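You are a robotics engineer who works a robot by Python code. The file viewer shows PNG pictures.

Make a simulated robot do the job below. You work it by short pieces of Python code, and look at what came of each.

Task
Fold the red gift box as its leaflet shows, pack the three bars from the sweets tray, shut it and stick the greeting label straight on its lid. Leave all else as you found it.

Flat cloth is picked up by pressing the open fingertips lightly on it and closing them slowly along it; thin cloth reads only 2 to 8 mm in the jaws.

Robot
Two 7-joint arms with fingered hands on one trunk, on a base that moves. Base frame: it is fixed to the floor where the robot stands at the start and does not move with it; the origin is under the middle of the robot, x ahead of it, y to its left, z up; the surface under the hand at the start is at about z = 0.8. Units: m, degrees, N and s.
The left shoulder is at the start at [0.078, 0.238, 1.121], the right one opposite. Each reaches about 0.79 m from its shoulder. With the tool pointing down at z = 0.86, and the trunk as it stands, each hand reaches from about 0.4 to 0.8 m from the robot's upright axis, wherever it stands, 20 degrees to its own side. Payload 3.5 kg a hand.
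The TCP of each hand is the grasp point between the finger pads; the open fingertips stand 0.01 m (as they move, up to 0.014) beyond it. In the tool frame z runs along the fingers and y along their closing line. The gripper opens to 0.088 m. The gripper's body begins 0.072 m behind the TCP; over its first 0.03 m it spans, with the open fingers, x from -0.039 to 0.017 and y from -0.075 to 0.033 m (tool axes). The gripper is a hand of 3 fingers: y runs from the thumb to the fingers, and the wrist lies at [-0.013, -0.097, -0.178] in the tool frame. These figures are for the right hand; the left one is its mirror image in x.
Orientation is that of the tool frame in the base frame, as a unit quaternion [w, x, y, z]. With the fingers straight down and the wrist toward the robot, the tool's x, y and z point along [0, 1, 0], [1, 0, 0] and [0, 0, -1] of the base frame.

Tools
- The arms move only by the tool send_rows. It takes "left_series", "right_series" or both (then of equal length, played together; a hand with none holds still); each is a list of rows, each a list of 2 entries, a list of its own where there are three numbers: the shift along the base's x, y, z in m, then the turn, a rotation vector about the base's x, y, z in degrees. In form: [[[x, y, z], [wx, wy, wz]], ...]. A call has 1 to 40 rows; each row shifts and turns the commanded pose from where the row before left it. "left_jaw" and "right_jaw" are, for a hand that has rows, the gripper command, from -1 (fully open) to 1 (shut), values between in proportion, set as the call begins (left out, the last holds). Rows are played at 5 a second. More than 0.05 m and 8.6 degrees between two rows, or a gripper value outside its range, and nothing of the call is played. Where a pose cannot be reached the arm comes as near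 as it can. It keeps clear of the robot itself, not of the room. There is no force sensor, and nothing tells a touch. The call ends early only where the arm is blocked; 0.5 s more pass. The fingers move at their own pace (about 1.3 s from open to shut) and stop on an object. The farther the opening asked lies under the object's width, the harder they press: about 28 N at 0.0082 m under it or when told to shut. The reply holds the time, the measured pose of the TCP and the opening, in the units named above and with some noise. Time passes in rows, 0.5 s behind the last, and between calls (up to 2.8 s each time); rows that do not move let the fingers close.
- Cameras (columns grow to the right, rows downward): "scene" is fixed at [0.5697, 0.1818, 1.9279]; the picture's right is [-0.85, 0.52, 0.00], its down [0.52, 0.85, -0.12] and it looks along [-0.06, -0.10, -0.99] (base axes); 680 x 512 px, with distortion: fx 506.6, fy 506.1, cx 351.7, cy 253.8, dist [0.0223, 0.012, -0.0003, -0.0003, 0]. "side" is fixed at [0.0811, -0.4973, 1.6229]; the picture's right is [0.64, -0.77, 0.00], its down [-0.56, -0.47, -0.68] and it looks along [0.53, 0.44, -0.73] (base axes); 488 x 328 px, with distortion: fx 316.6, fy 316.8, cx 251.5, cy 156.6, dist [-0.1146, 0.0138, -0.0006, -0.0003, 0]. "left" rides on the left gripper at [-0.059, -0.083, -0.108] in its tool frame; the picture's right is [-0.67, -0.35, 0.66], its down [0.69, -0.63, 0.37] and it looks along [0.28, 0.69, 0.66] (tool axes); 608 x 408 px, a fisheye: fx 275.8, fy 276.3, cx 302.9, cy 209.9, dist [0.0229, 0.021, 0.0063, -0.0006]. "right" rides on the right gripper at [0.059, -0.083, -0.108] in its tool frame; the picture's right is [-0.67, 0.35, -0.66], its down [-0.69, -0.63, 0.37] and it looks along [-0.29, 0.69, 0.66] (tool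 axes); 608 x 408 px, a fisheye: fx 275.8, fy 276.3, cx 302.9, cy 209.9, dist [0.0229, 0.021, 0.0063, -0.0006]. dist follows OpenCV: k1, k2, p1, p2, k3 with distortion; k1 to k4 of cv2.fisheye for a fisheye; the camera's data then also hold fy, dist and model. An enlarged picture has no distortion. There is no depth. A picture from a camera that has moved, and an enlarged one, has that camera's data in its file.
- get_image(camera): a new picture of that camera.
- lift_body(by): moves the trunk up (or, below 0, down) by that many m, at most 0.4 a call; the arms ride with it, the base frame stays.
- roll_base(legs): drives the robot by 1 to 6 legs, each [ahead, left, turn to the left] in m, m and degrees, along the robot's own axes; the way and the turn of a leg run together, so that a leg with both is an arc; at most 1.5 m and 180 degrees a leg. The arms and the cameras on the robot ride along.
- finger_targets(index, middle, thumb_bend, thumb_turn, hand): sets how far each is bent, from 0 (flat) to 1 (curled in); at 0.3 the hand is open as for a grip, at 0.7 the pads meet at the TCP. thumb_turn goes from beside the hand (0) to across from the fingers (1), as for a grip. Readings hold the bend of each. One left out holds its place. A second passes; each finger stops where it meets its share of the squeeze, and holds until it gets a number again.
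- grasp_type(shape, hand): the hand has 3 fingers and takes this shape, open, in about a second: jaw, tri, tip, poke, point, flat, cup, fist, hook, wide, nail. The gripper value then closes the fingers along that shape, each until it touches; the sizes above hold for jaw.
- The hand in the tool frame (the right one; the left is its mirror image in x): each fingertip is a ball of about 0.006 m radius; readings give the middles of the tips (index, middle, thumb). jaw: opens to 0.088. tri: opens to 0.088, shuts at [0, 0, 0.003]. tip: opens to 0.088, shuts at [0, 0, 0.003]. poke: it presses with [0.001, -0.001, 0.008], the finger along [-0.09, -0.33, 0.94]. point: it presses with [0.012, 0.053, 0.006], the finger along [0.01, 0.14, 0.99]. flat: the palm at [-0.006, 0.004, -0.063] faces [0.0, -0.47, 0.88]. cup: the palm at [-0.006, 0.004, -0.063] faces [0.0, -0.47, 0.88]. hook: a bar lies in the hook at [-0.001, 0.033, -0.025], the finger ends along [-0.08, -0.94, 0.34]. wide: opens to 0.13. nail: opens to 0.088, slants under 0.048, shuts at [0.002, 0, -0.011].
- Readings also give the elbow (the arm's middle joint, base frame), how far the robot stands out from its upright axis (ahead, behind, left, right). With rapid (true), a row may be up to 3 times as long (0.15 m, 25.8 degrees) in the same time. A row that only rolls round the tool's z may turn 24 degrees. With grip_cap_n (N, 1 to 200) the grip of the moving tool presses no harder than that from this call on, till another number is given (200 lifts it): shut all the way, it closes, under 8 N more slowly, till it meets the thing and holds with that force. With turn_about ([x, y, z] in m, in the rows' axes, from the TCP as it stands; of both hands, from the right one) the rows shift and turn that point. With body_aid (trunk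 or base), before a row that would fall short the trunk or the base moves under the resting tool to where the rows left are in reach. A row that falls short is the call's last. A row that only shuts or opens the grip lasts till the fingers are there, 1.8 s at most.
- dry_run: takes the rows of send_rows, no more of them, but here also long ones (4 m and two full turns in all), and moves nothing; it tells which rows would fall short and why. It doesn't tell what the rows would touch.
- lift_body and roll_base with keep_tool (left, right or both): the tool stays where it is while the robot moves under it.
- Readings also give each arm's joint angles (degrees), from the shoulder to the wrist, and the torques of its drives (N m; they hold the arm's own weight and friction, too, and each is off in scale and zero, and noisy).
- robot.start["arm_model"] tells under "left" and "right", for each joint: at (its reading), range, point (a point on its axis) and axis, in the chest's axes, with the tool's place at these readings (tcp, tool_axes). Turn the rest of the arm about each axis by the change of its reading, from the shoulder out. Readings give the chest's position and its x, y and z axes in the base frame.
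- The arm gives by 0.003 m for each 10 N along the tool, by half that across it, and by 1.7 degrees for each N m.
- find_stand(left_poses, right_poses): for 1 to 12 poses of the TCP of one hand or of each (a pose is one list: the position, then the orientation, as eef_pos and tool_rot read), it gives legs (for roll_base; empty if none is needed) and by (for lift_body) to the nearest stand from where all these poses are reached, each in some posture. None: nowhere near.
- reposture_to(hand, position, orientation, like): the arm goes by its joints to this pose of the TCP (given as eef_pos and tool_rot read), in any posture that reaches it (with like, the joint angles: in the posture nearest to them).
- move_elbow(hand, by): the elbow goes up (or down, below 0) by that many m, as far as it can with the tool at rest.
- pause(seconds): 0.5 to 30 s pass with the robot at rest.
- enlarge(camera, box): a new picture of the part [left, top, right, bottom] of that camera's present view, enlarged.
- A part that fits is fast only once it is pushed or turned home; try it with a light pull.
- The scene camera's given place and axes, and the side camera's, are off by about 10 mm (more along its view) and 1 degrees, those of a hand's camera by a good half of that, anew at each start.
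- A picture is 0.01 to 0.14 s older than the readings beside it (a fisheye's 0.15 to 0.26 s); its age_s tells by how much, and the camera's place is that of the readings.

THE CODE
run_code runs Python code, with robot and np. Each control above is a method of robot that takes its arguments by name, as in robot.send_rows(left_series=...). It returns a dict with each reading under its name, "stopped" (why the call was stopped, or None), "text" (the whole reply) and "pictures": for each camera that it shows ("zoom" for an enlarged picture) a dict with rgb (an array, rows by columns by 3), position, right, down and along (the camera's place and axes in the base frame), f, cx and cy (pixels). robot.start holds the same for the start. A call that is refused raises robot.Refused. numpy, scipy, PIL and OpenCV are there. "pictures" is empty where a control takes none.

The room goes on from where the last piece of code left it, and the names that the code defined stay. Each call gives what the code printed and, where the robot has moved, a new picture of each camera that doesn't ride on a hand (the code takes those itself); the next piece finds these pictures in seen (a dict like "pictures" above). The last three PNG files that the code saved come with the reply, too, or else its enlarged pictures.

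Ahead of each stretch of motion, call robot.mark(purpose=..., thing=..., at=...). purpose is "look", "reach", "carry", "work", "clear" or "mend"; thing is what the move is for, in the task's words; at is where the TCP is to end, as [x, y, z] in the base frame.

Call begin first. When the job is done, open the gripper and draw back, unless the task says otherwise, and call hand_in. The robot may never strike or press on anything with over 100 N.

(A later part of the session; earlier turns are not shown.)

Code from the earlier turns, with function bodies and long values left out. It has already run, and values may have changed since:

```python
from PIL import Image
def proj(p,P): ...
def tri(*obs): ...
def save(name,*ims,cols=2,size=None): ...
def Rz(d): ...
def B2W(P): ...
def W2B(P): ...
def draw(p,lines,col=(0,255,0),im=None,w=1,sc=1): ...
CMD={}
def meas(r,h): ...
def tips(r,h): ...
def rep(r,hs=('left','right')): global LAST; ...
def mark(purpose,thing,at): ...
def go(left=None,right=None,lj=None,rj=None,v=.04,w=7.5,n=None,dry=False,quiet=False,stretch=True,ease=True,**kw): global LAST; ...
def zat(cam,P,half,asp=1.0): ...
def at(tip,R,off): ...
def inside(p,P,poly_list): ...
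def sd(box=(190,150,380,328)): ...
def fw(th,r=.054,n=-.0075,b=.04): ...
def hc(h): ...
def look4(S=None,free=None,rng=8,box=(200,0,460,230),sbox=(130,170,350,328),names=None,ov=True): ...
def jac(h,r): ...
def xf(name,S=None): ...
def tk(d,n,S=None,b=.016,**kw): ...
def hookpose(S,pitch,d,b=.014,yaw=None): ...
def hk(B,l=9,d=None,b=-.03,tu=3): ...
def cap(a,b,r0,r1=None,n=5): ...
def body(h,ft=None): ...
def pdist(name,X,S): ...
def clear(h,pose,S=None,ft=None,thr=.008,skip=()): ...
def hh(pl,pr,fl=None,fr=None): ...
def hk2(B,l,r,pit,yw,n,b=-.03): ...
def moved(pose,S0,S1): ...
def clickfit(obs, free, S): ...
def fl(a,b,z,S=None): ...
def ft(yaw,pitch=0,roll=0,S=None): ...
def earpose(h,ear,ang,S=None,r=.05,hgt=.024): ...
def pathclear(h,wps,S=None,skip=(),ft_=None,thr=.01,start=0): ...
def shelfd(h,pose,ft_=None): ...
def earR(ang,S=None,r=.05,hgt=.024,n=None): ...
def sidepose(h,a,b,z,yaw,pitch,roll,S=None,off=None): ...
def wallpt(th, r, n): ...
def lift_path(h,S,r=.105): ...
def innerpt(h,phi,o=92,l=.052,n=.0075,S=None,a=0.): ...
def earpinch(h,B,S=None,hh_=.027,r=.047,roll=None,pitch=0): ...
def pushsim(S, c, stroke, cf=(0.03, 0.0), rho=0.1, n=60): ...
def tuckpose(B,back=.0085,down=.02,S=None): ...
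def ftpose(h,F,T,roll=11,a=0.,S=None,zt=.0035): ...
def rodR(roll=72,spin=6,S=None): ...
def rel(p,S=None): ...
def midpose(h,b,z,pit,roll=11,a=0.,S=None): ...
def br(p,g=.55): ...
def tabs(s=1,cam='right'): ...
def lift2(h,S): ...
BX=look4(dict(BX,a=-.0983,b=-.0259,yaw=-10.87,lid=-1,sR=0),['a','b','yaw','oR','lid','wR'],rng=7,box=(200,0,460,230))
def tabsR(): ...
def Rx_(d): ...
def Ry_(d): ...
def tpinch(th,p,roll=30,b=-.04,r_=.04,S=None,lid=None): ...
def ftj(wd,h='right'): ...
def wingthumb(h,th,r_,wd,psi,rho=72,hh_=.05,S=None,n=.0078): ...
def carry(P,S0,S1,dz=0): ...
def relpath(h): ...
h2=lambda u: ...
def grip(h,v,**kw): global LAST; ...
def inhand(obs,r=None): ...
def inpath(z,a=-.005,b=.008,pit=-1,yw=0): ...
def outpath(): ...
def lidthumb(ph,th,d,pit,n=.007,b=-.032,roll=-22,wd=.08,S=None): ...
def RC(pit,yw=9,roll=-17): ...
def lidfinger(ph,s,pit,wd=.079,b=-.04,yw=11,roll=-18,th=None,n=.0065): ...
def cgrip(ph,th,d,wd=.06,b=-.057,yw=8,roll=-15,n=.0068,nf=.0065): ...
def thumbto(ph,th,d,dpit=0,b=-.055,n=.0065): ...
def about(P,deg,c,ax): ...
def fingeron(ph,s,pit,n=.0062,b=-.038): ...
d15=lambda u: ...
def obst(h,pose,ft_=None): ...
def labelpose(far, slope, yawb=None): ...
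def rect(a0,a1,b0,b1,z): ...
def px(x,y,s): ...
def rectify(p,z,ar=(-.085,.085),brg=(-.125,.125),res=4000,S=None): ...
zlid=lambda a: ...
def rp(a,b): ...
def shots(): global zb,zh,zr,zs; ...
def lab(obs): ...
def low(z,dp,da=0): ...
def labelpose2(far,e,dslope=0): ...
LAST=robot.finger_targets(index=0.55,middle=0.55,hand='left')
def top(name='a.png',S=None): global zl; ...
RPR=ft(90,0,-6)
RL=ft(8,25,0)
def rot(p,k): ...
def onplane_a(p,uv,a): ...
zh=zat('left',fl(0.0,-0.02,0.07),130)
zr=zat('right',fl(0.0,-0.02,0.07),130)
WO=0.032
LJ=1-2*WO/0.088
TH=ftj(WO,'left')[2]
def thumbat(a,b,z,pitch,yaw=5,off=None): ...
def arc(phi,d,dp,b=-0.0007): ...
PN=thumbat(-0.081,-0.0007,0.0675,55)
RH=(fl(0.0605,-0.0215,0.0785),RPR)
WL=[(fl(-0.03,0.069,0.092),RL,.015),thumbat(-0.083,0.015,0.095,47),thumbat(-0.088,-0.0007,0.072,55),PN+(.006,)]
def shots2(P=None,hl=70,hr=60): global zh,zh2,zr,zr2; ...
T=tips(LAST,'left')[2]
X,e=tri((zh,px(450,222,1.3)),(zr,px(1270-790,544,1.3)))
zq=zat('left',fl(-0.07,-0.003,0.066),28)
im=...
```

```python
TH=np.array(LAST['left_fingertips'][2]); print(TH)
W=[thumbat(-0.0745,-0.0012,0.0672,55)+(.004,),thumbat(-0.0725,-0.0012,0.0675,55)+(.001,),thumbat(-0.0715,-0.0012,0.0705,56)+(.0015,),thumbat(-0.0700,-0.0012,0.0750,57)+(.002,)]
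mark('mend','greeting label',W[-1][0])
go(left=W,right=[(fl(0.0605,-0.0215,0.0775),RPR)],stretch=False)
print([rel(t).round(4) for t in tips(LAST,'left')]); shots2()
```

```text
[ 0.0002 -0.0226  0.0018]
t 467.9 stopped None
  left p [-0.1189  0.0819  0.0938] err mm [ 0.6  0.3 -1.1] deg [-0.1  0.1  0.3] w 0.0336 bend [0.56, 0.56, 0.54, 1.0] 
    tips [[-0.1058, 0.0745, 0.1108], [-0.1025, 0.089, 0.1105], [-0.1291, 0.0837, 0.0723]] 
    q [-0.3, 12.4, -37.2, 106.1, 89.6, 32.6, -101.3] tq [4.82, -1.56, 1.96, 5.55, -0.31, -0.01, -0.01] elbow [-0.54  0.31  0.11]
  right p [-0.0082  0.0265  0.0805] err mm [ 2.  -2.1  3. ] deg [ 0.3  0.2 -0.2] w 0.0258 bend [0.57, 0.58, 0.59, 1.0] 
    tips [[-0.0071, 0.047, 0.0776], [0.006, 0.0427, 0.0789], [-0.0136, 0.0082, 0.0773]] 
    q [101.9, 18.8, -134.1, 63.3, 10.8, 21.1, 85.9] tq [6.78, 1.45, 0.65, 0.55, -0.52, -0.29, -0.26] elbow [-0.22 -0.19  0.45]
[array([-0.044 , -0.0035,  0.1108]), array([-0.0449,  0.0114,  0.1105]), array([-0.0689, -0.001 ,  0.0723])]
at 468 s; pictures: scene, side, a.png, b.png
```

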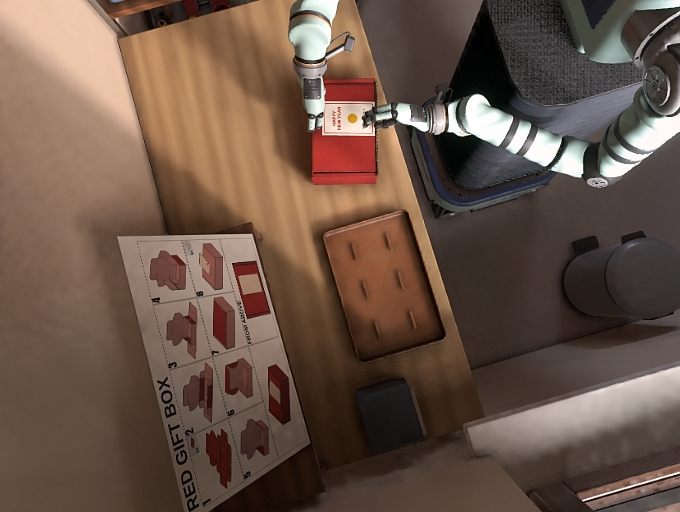

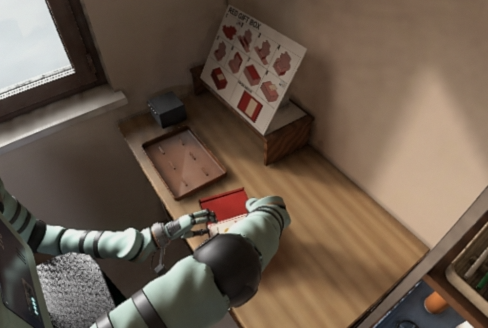

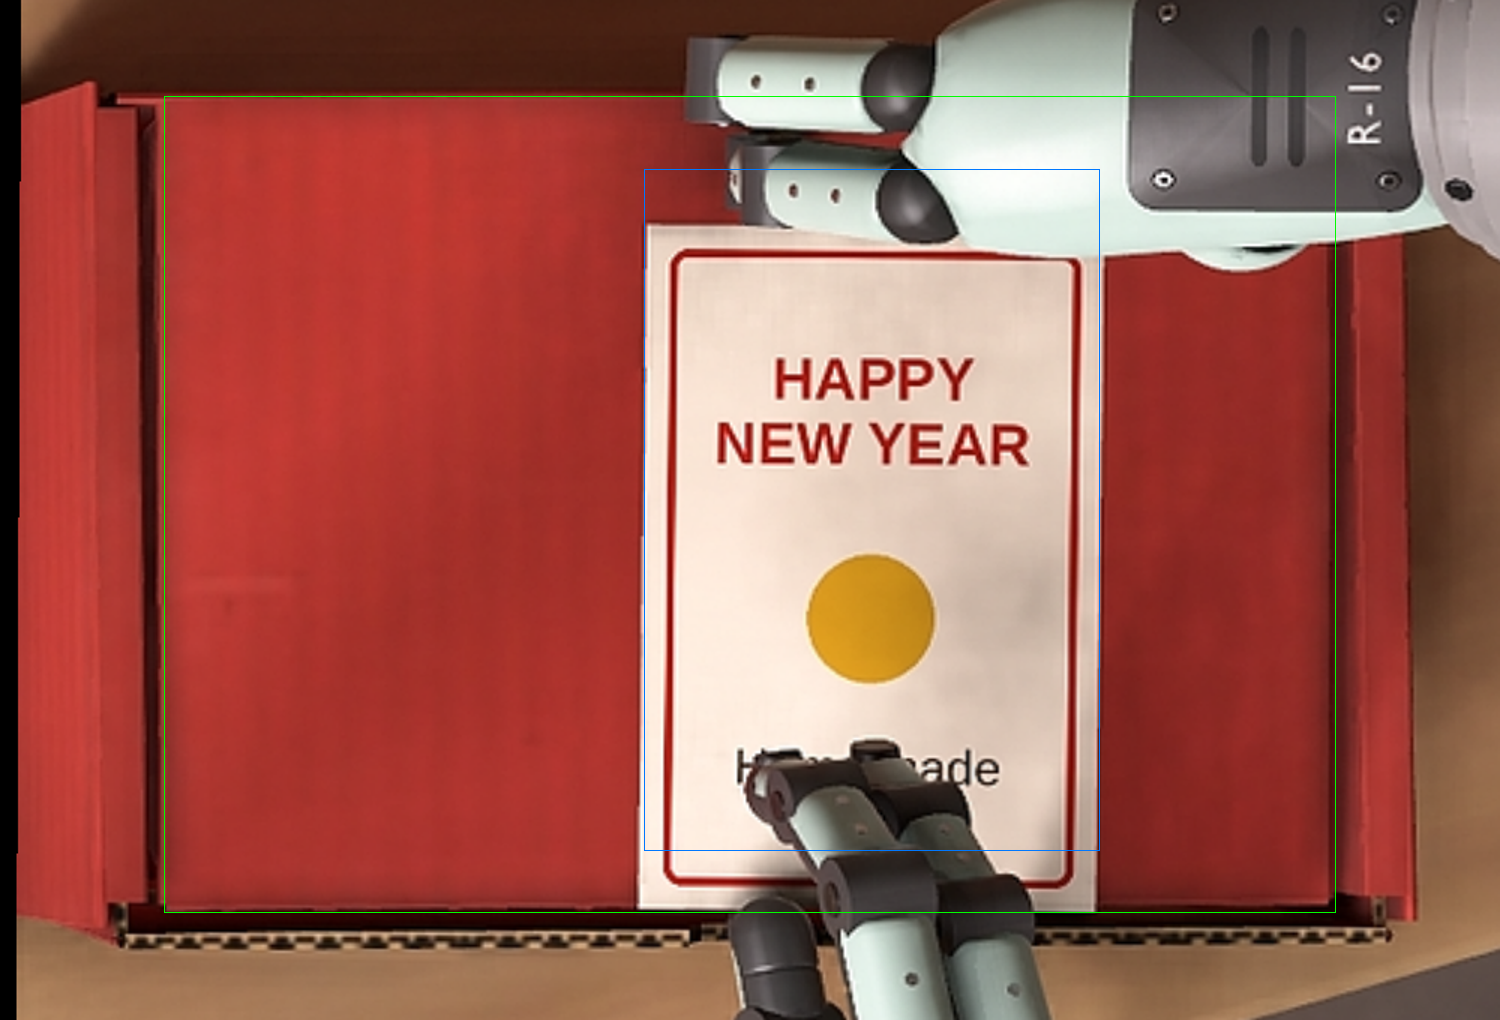

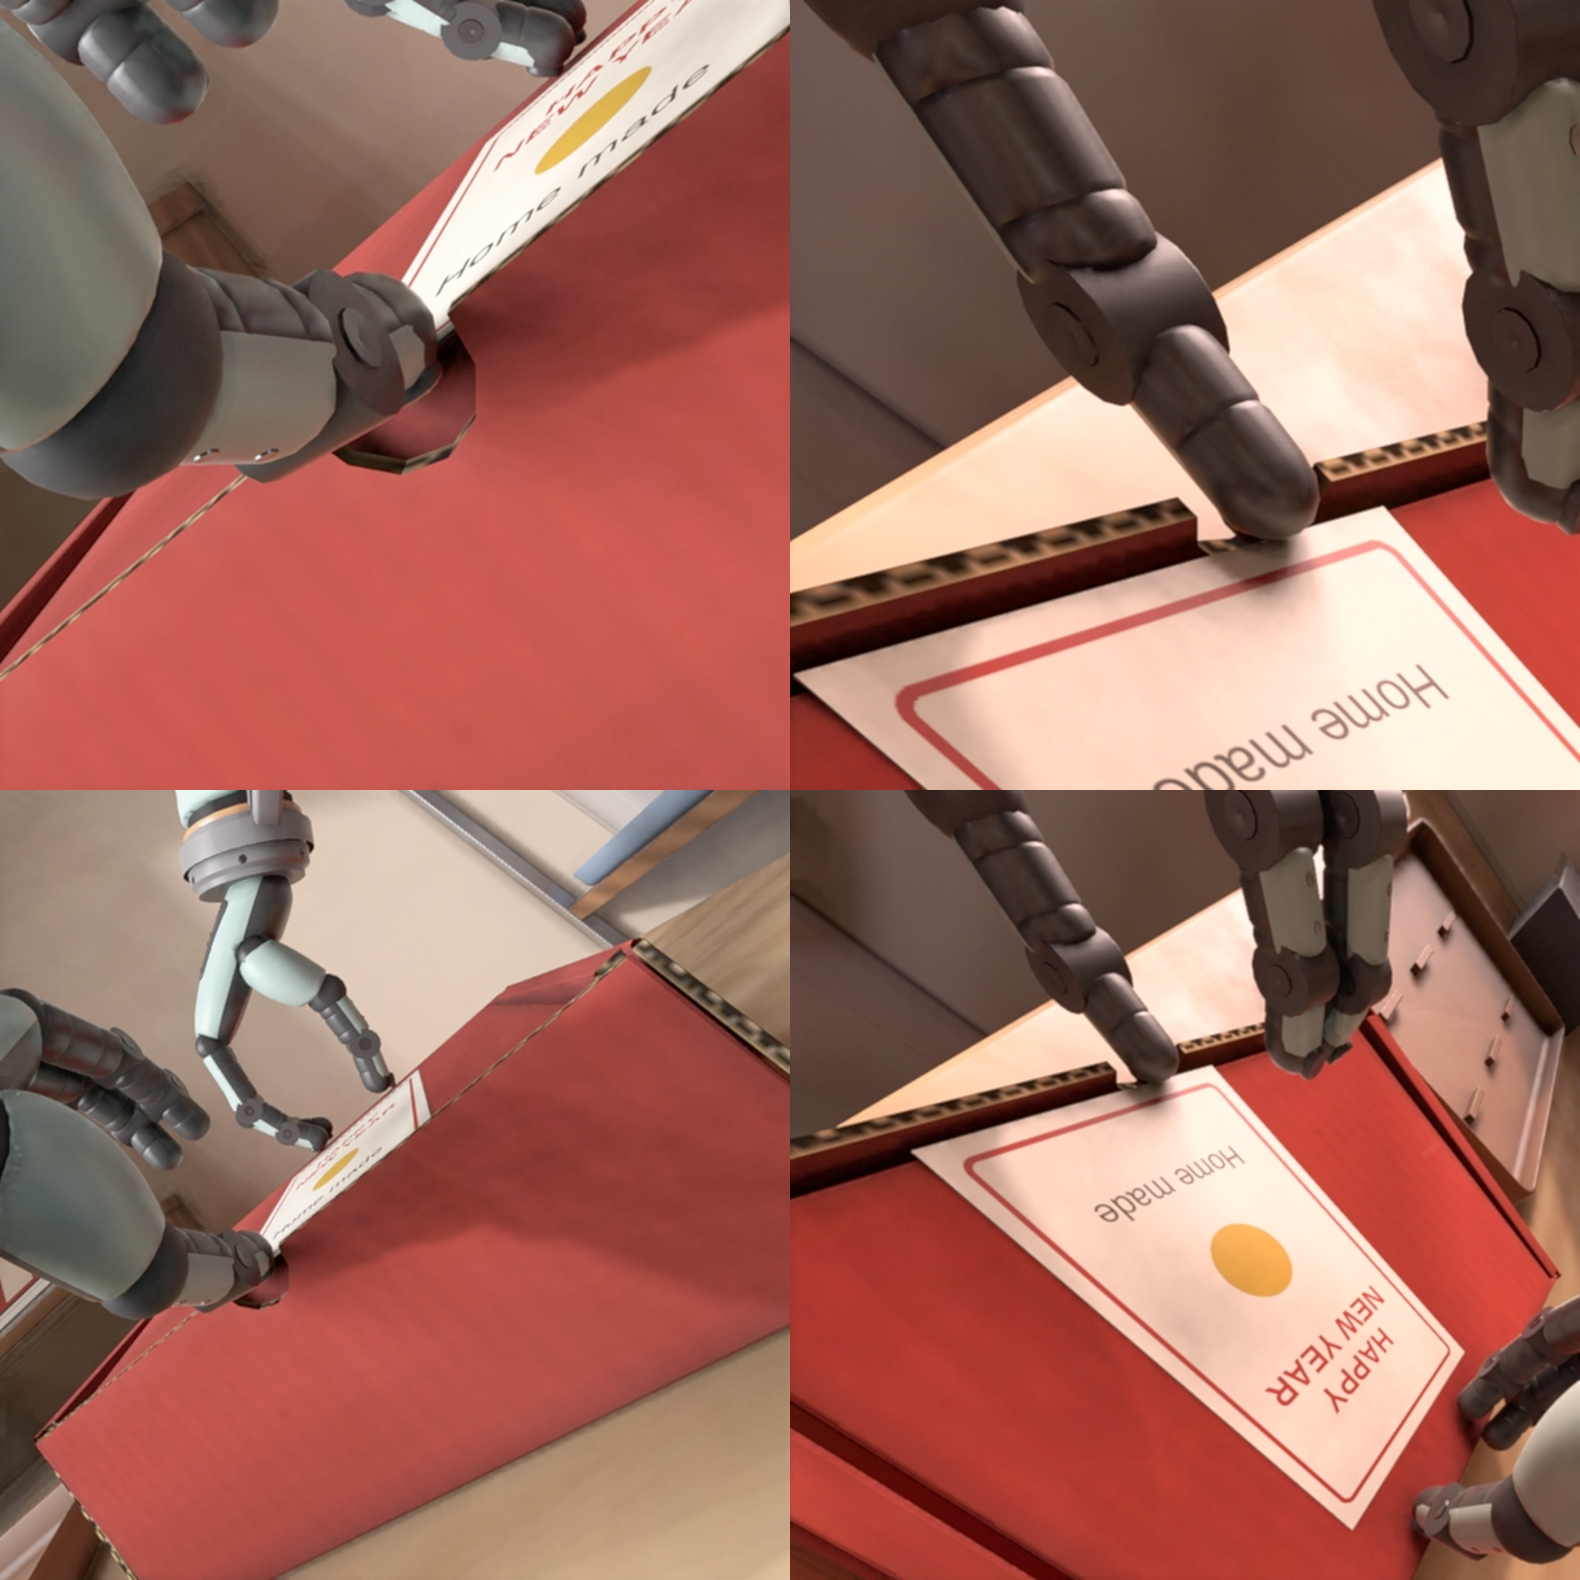

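```python
zq=zat('left',fl(-0.067,-0.004,0.068),26); zw=zat('right',fl(-0.067,-0.002,0.068),24); z2=zat('right',fl(-0.063,-0.055,0.068),30); z5=zat('right',fl(-0.063,0.09,0.068),25)
im=draw(zq,[[fl(-0.0662,-0.02,z),fl(-0.0662,0.02,z)] for z in(0.066,0.068,0.070)],im=Image.fromarray(br(zq,.55)).resize((912,912),Image.BICUBIC),sc=1.5)
save('a.png',im,Image.fromarray(br(zw,.7)).resize((912,912),Image.BICUBIC),Image.fromarray(br(z2,.7)).resize((912,912),Image.BICUBIC),Image.fromarray(br(z5,.7)).resize((912,912),Image.BICUBIC))
rep(LAST,['left'])
```

```text
t 467.9 stopped None
  left p [-0.1189  0.0819  0.0938] err mm [ 0.6  0.3 -1.1] deg [-0.1  0.1  0.3] w 0.0336 bend [0.56, 0.56, 0.54, 1.0] 
    tips [[-0.1058, 0.0745, 0.1108], [-0.1025, 0.089, 0.1105], [-0.1291, 0.0837, 0.0723]] 
    q [-0.3, 12.4, -37.2, 106.1, 89.6, 32.6, -101.3] tq [4.82, -1.56, 1.96, 5.55, -0.31, -0.01, -0.01] elbow [-0.54  0.31  0.11]
at 468 s; pictures: a.png
```

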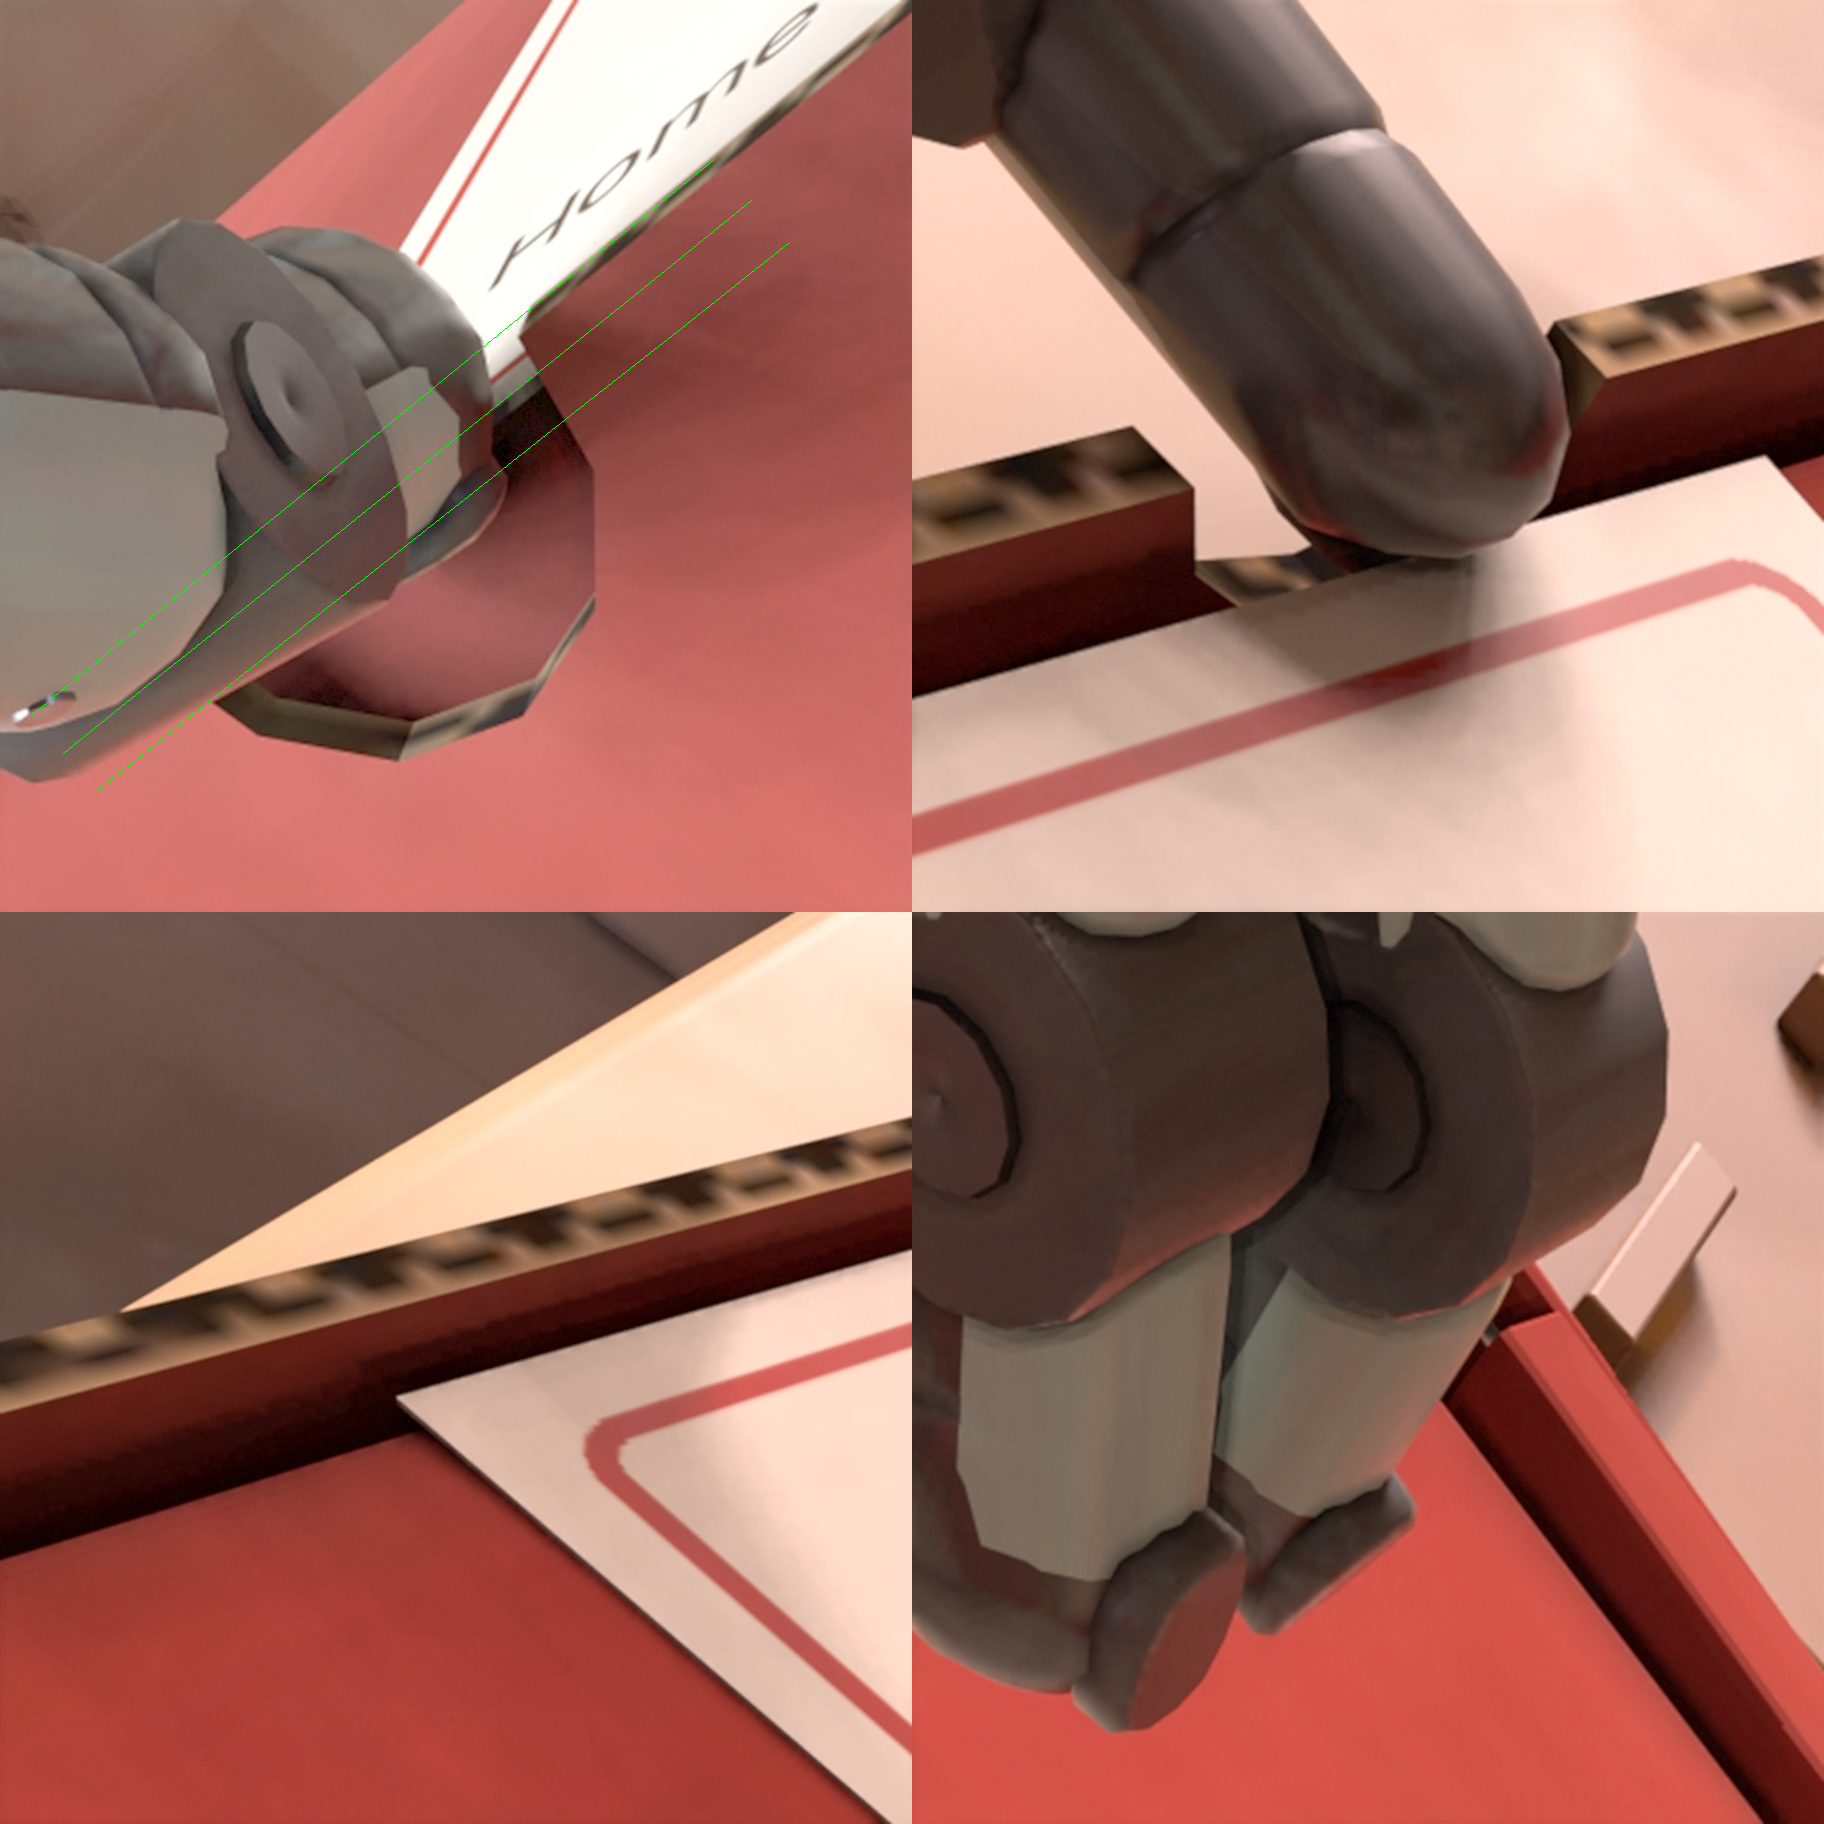

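```python
W=[thumbat(-0.0692,-0.0012,0.0800,58)+(.002,)]
mark('mend','greeting label',W[-1][0])
go(left=W)
print([rel(t).round(4) for t in tips(LAST,'left')]); shots2(hl=40,hr=45)
```

```text
t 469.2 stopped None
  left p [-0.117   0.0827  0.099 ] err mm [ 2.1  1.3 -1.1] deg [0.  0.1 0.3] w 0.0311 bend [0.56, 0.56, 0.57, 1.0] 
    tips [[-0.1042, 0.0753, 0.1162], [-0.1009, 0.0899, 0.116], [-0.1247, 0.0837, 0.0824]] 
    q [-0.2, 12.4, -37.2, 106.4, 88.3, 32.7, -100.3] tq [3.38, -1.14, 1.14, 5.33, -0.28, -0.02, 0.06] elbow [-0.54  0.31  0.12]
[array([-0.0427, -0.0023,  0.1162]), array([-0.0435,  0.0126,  0.116 ]), array([-0.0648,  0.0002,  0.0824])]
at 469 s; pictures: scene, side, a.png, b.png
```

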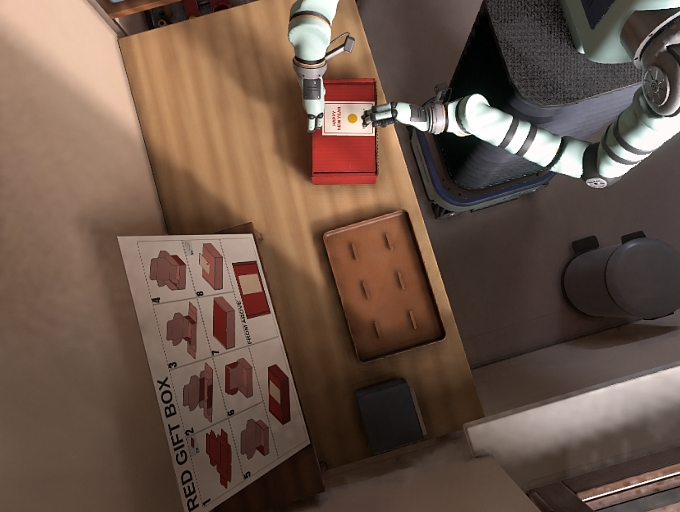

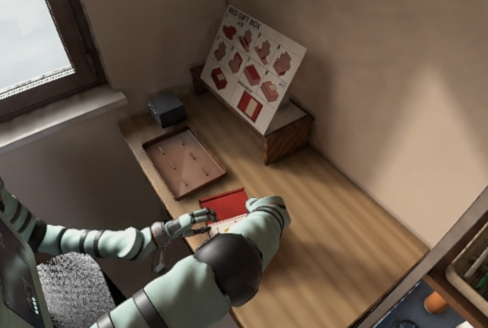

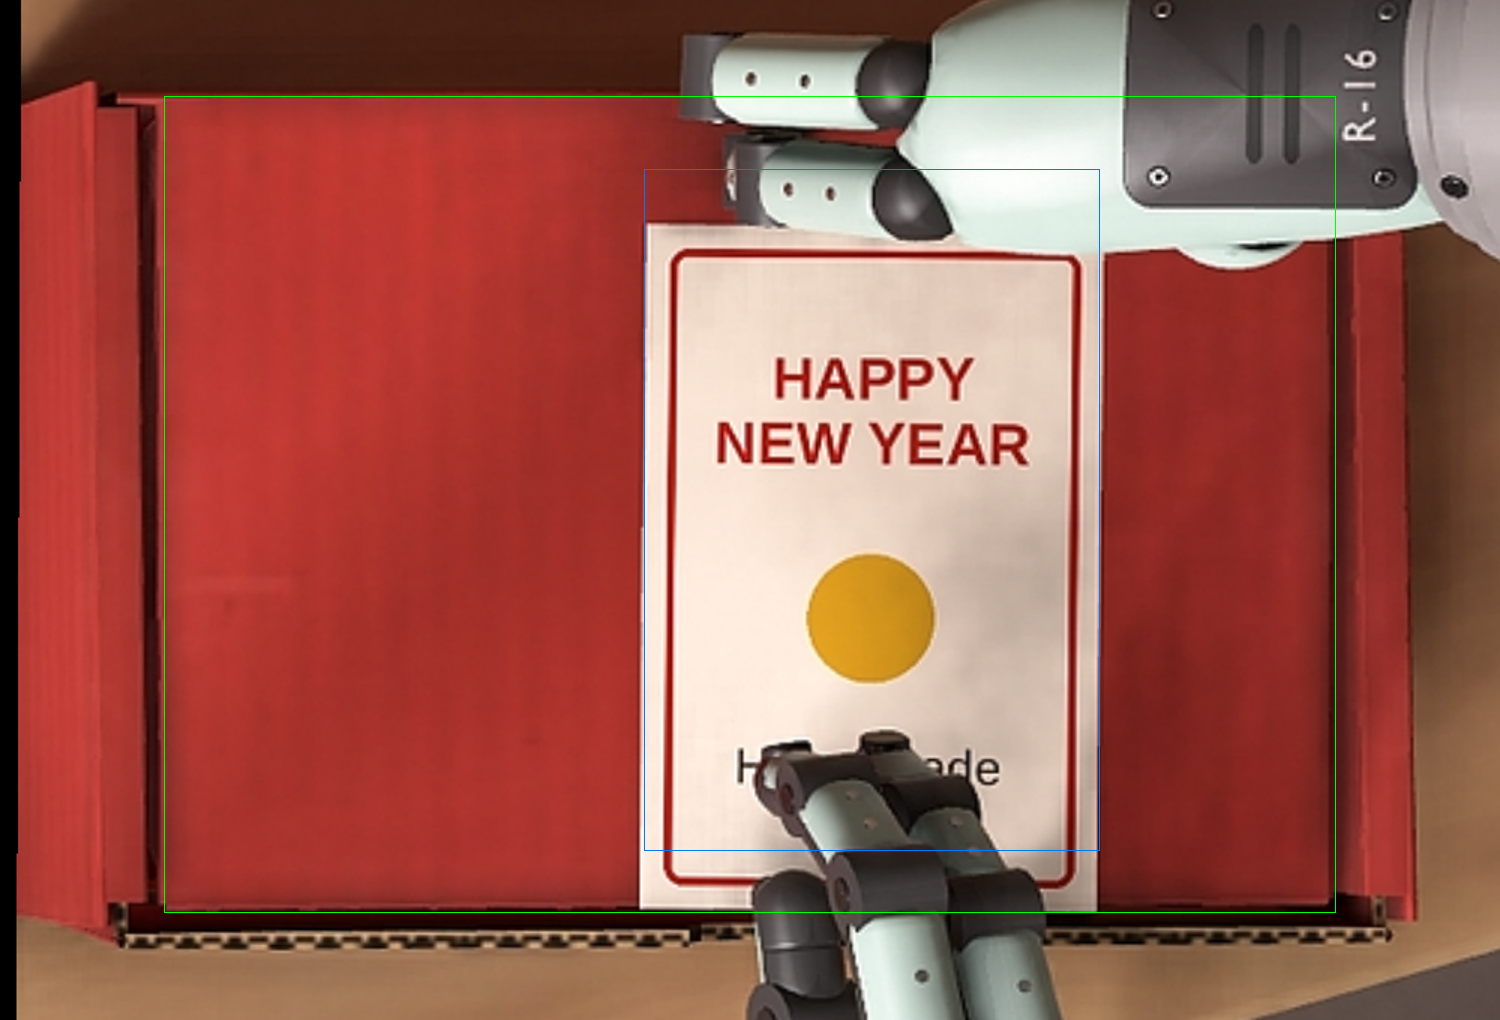

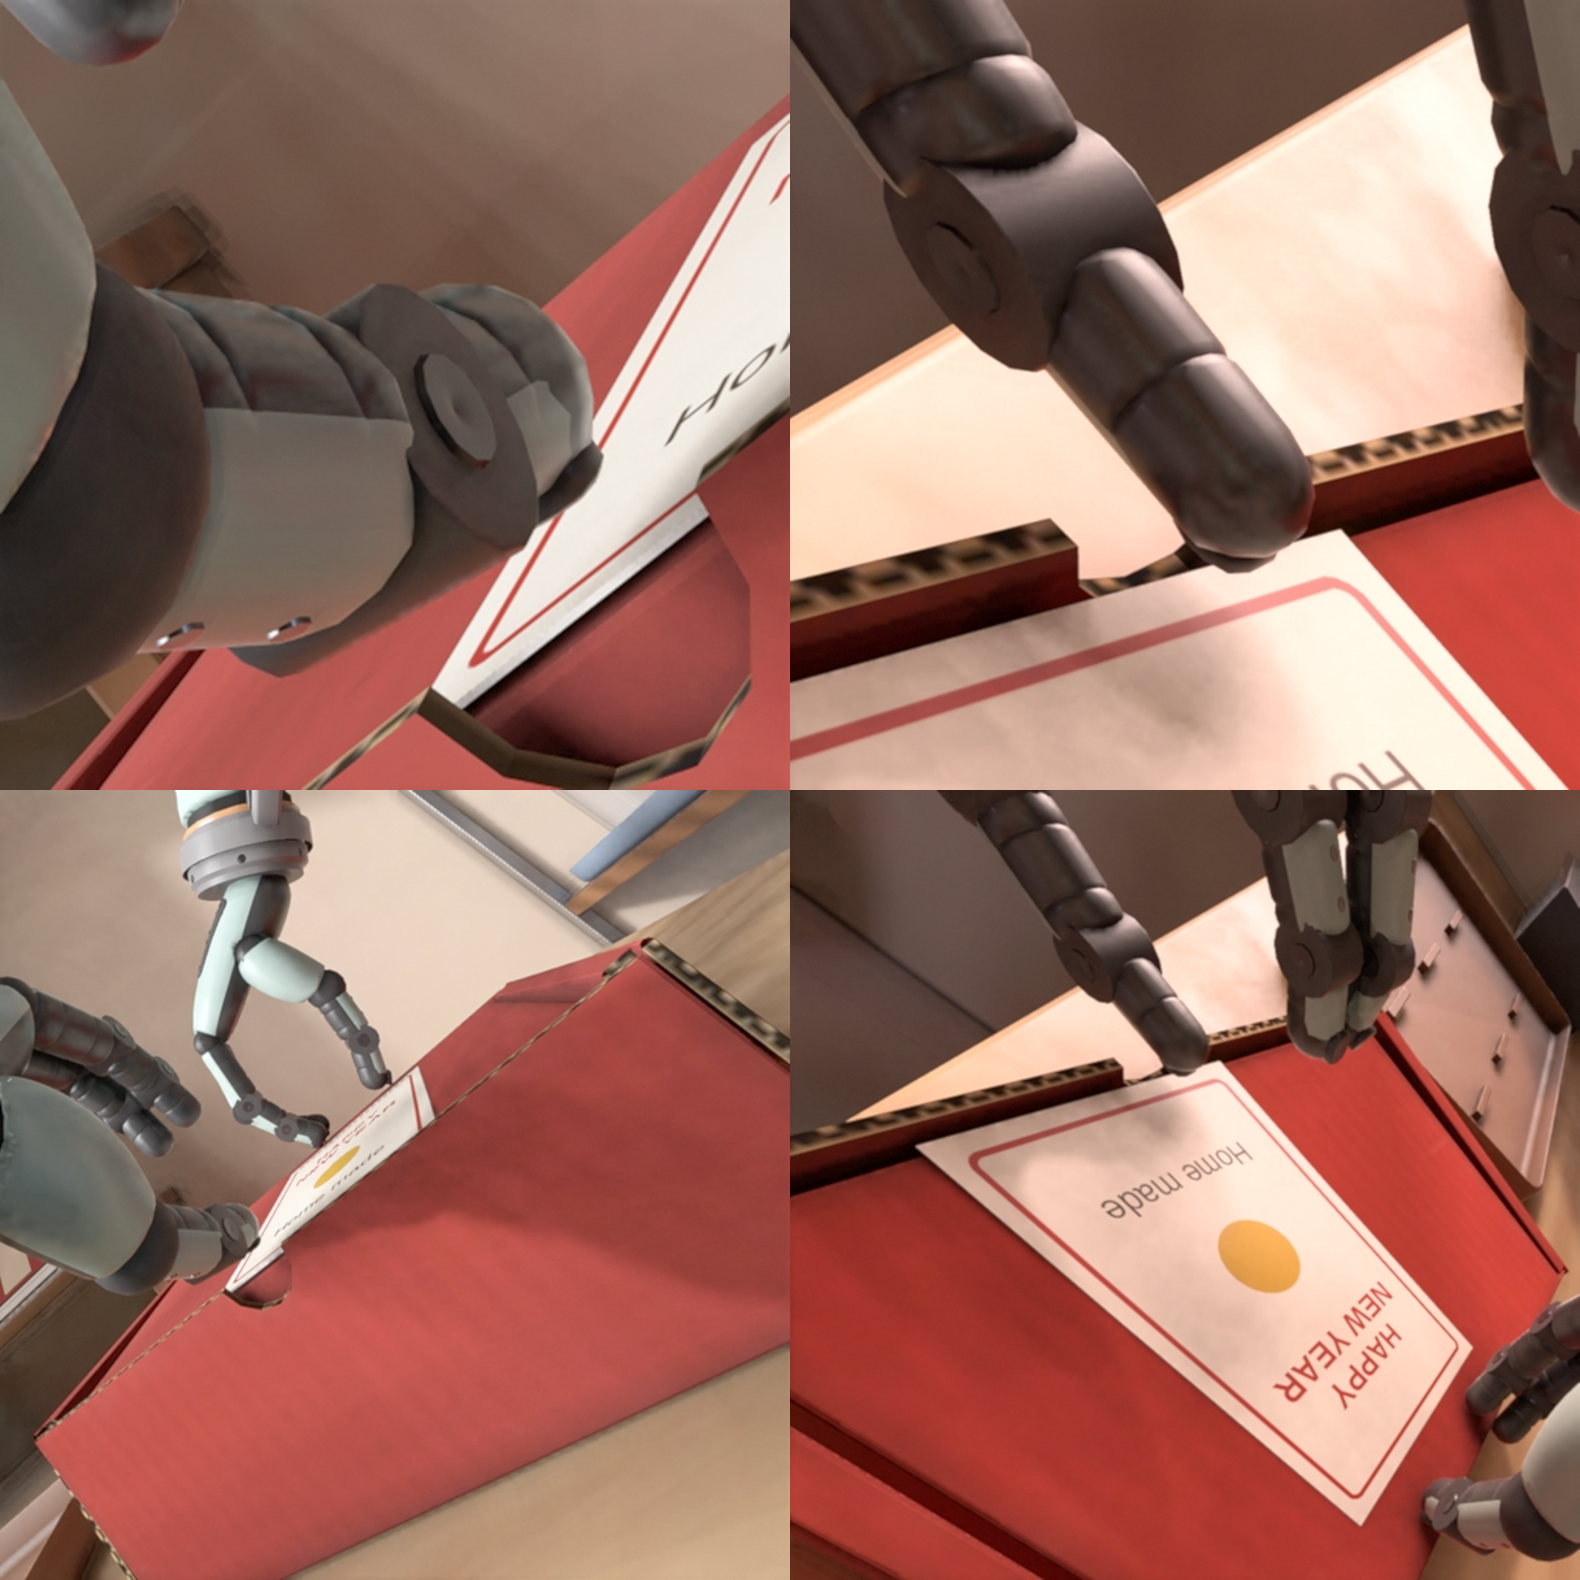

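```python
d=Rz(BX['yaw'])@np.array([0.0009,0.0011,0]); BX['a']+=d[0]; BX['b']+=d[1]; BX['yaw']+=0.1
RL=ft(8,25,0)
W=[(fl(-0.056,-0.008,0.103),ft(6,45,0)),(fl(-0.05,-0.0225,0.092),RL),(fl(-0.05,-0.0225,0.083),RL,.005),(fl(-0.05,-0.0225,0.0762),RL,.003)]
print(hh(W[-1][:2],CMD['right'],fl=ftj(0,'left')),clear('left',W[-1][:2],ft=ftj(0,'left')))
if go(left=W,dry=True):
    mark('mend','greeting label',W[-1][0]); go(left=W,lj=1)
    print(rel(meas(LAST,'left')[0]),[rel(t).round(4) for t in tips(LAST,'left')])
    go(left=[(fl(-0.042,-0.0225,0.0760),RL)],v=.0015)
print(rel(meas(LAST,'left')[0]),[rel(t).round(4) for t in tips(LAST,'left')]); shots2(hl=60,hr=60)
```

```text
(np.float64(0.062), 'f1-f0') thumb-F:1 thumb-lid:-4 thumb-tuck:-1 f0-lid:-0 f1-lid:-0
10 rows: every row is in reach
t 471.5 stopped None
  left p [-0.1152  0.0589  0.0776] err mm [0.4 0.3 1.4] deg [ 0.1 -0.1 -0. ] w 0.0002 bend [0.71, 0.72, 0.7, 1.0] 
    tips [[-0.1131, 0.0519, 0.0752], [-0.1132, 0.0678, 0.0743], [-0.1145, 0.0586, 0.0764]] 
    q [15.9, 13.7, -42.3, 111.9, 134.2, 75.8, -154.2] tq [5.69, -0.46, 2.28, 4.01, -0.17, -0.31, 0.08] elbow [-0.46  0.31  0.13]
[-0.0497 -0.0221  0.0776] [array([-0.0459, -0.0282,  0.0752]), array([-0.0502, -0.013 ,  0.0743]), array([-0.049 , -0.0222,  0.0764])]
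t 473.4 stopped None
  left p [-0.1069  0.0573  0.076 ] err mm [ 0.9  0.9 -0. ] deg [ 0.1 -0.1 -0. ] w 0.0002 bend [0.71, 0.72, 0.7, 1.0] 
    tips [[-0.1049, 0.0504, 0.0736], [-0.105, 0.0658, 0.0733], [-0.1063, 0.057, 0.0748]] 
    q [17.3, 13.3, -41.9, 110.2, 134.8, 75.2, -153.9] tq [6.27, -0.79, 2.04, 3.5, 0.06, -0.16, 0.04] elbow [-0.45  0.31  0.13]
[-0.0414 -0.0214  0.076 ] [array([-0.0375, -0.0275,  0.0736]), array([-0.0418, -0.0127,  0.0733]), array([-0.0407, -0.0215,  0.0748])]
at 473 s; pictures: scene, side, a.png, b.png
```

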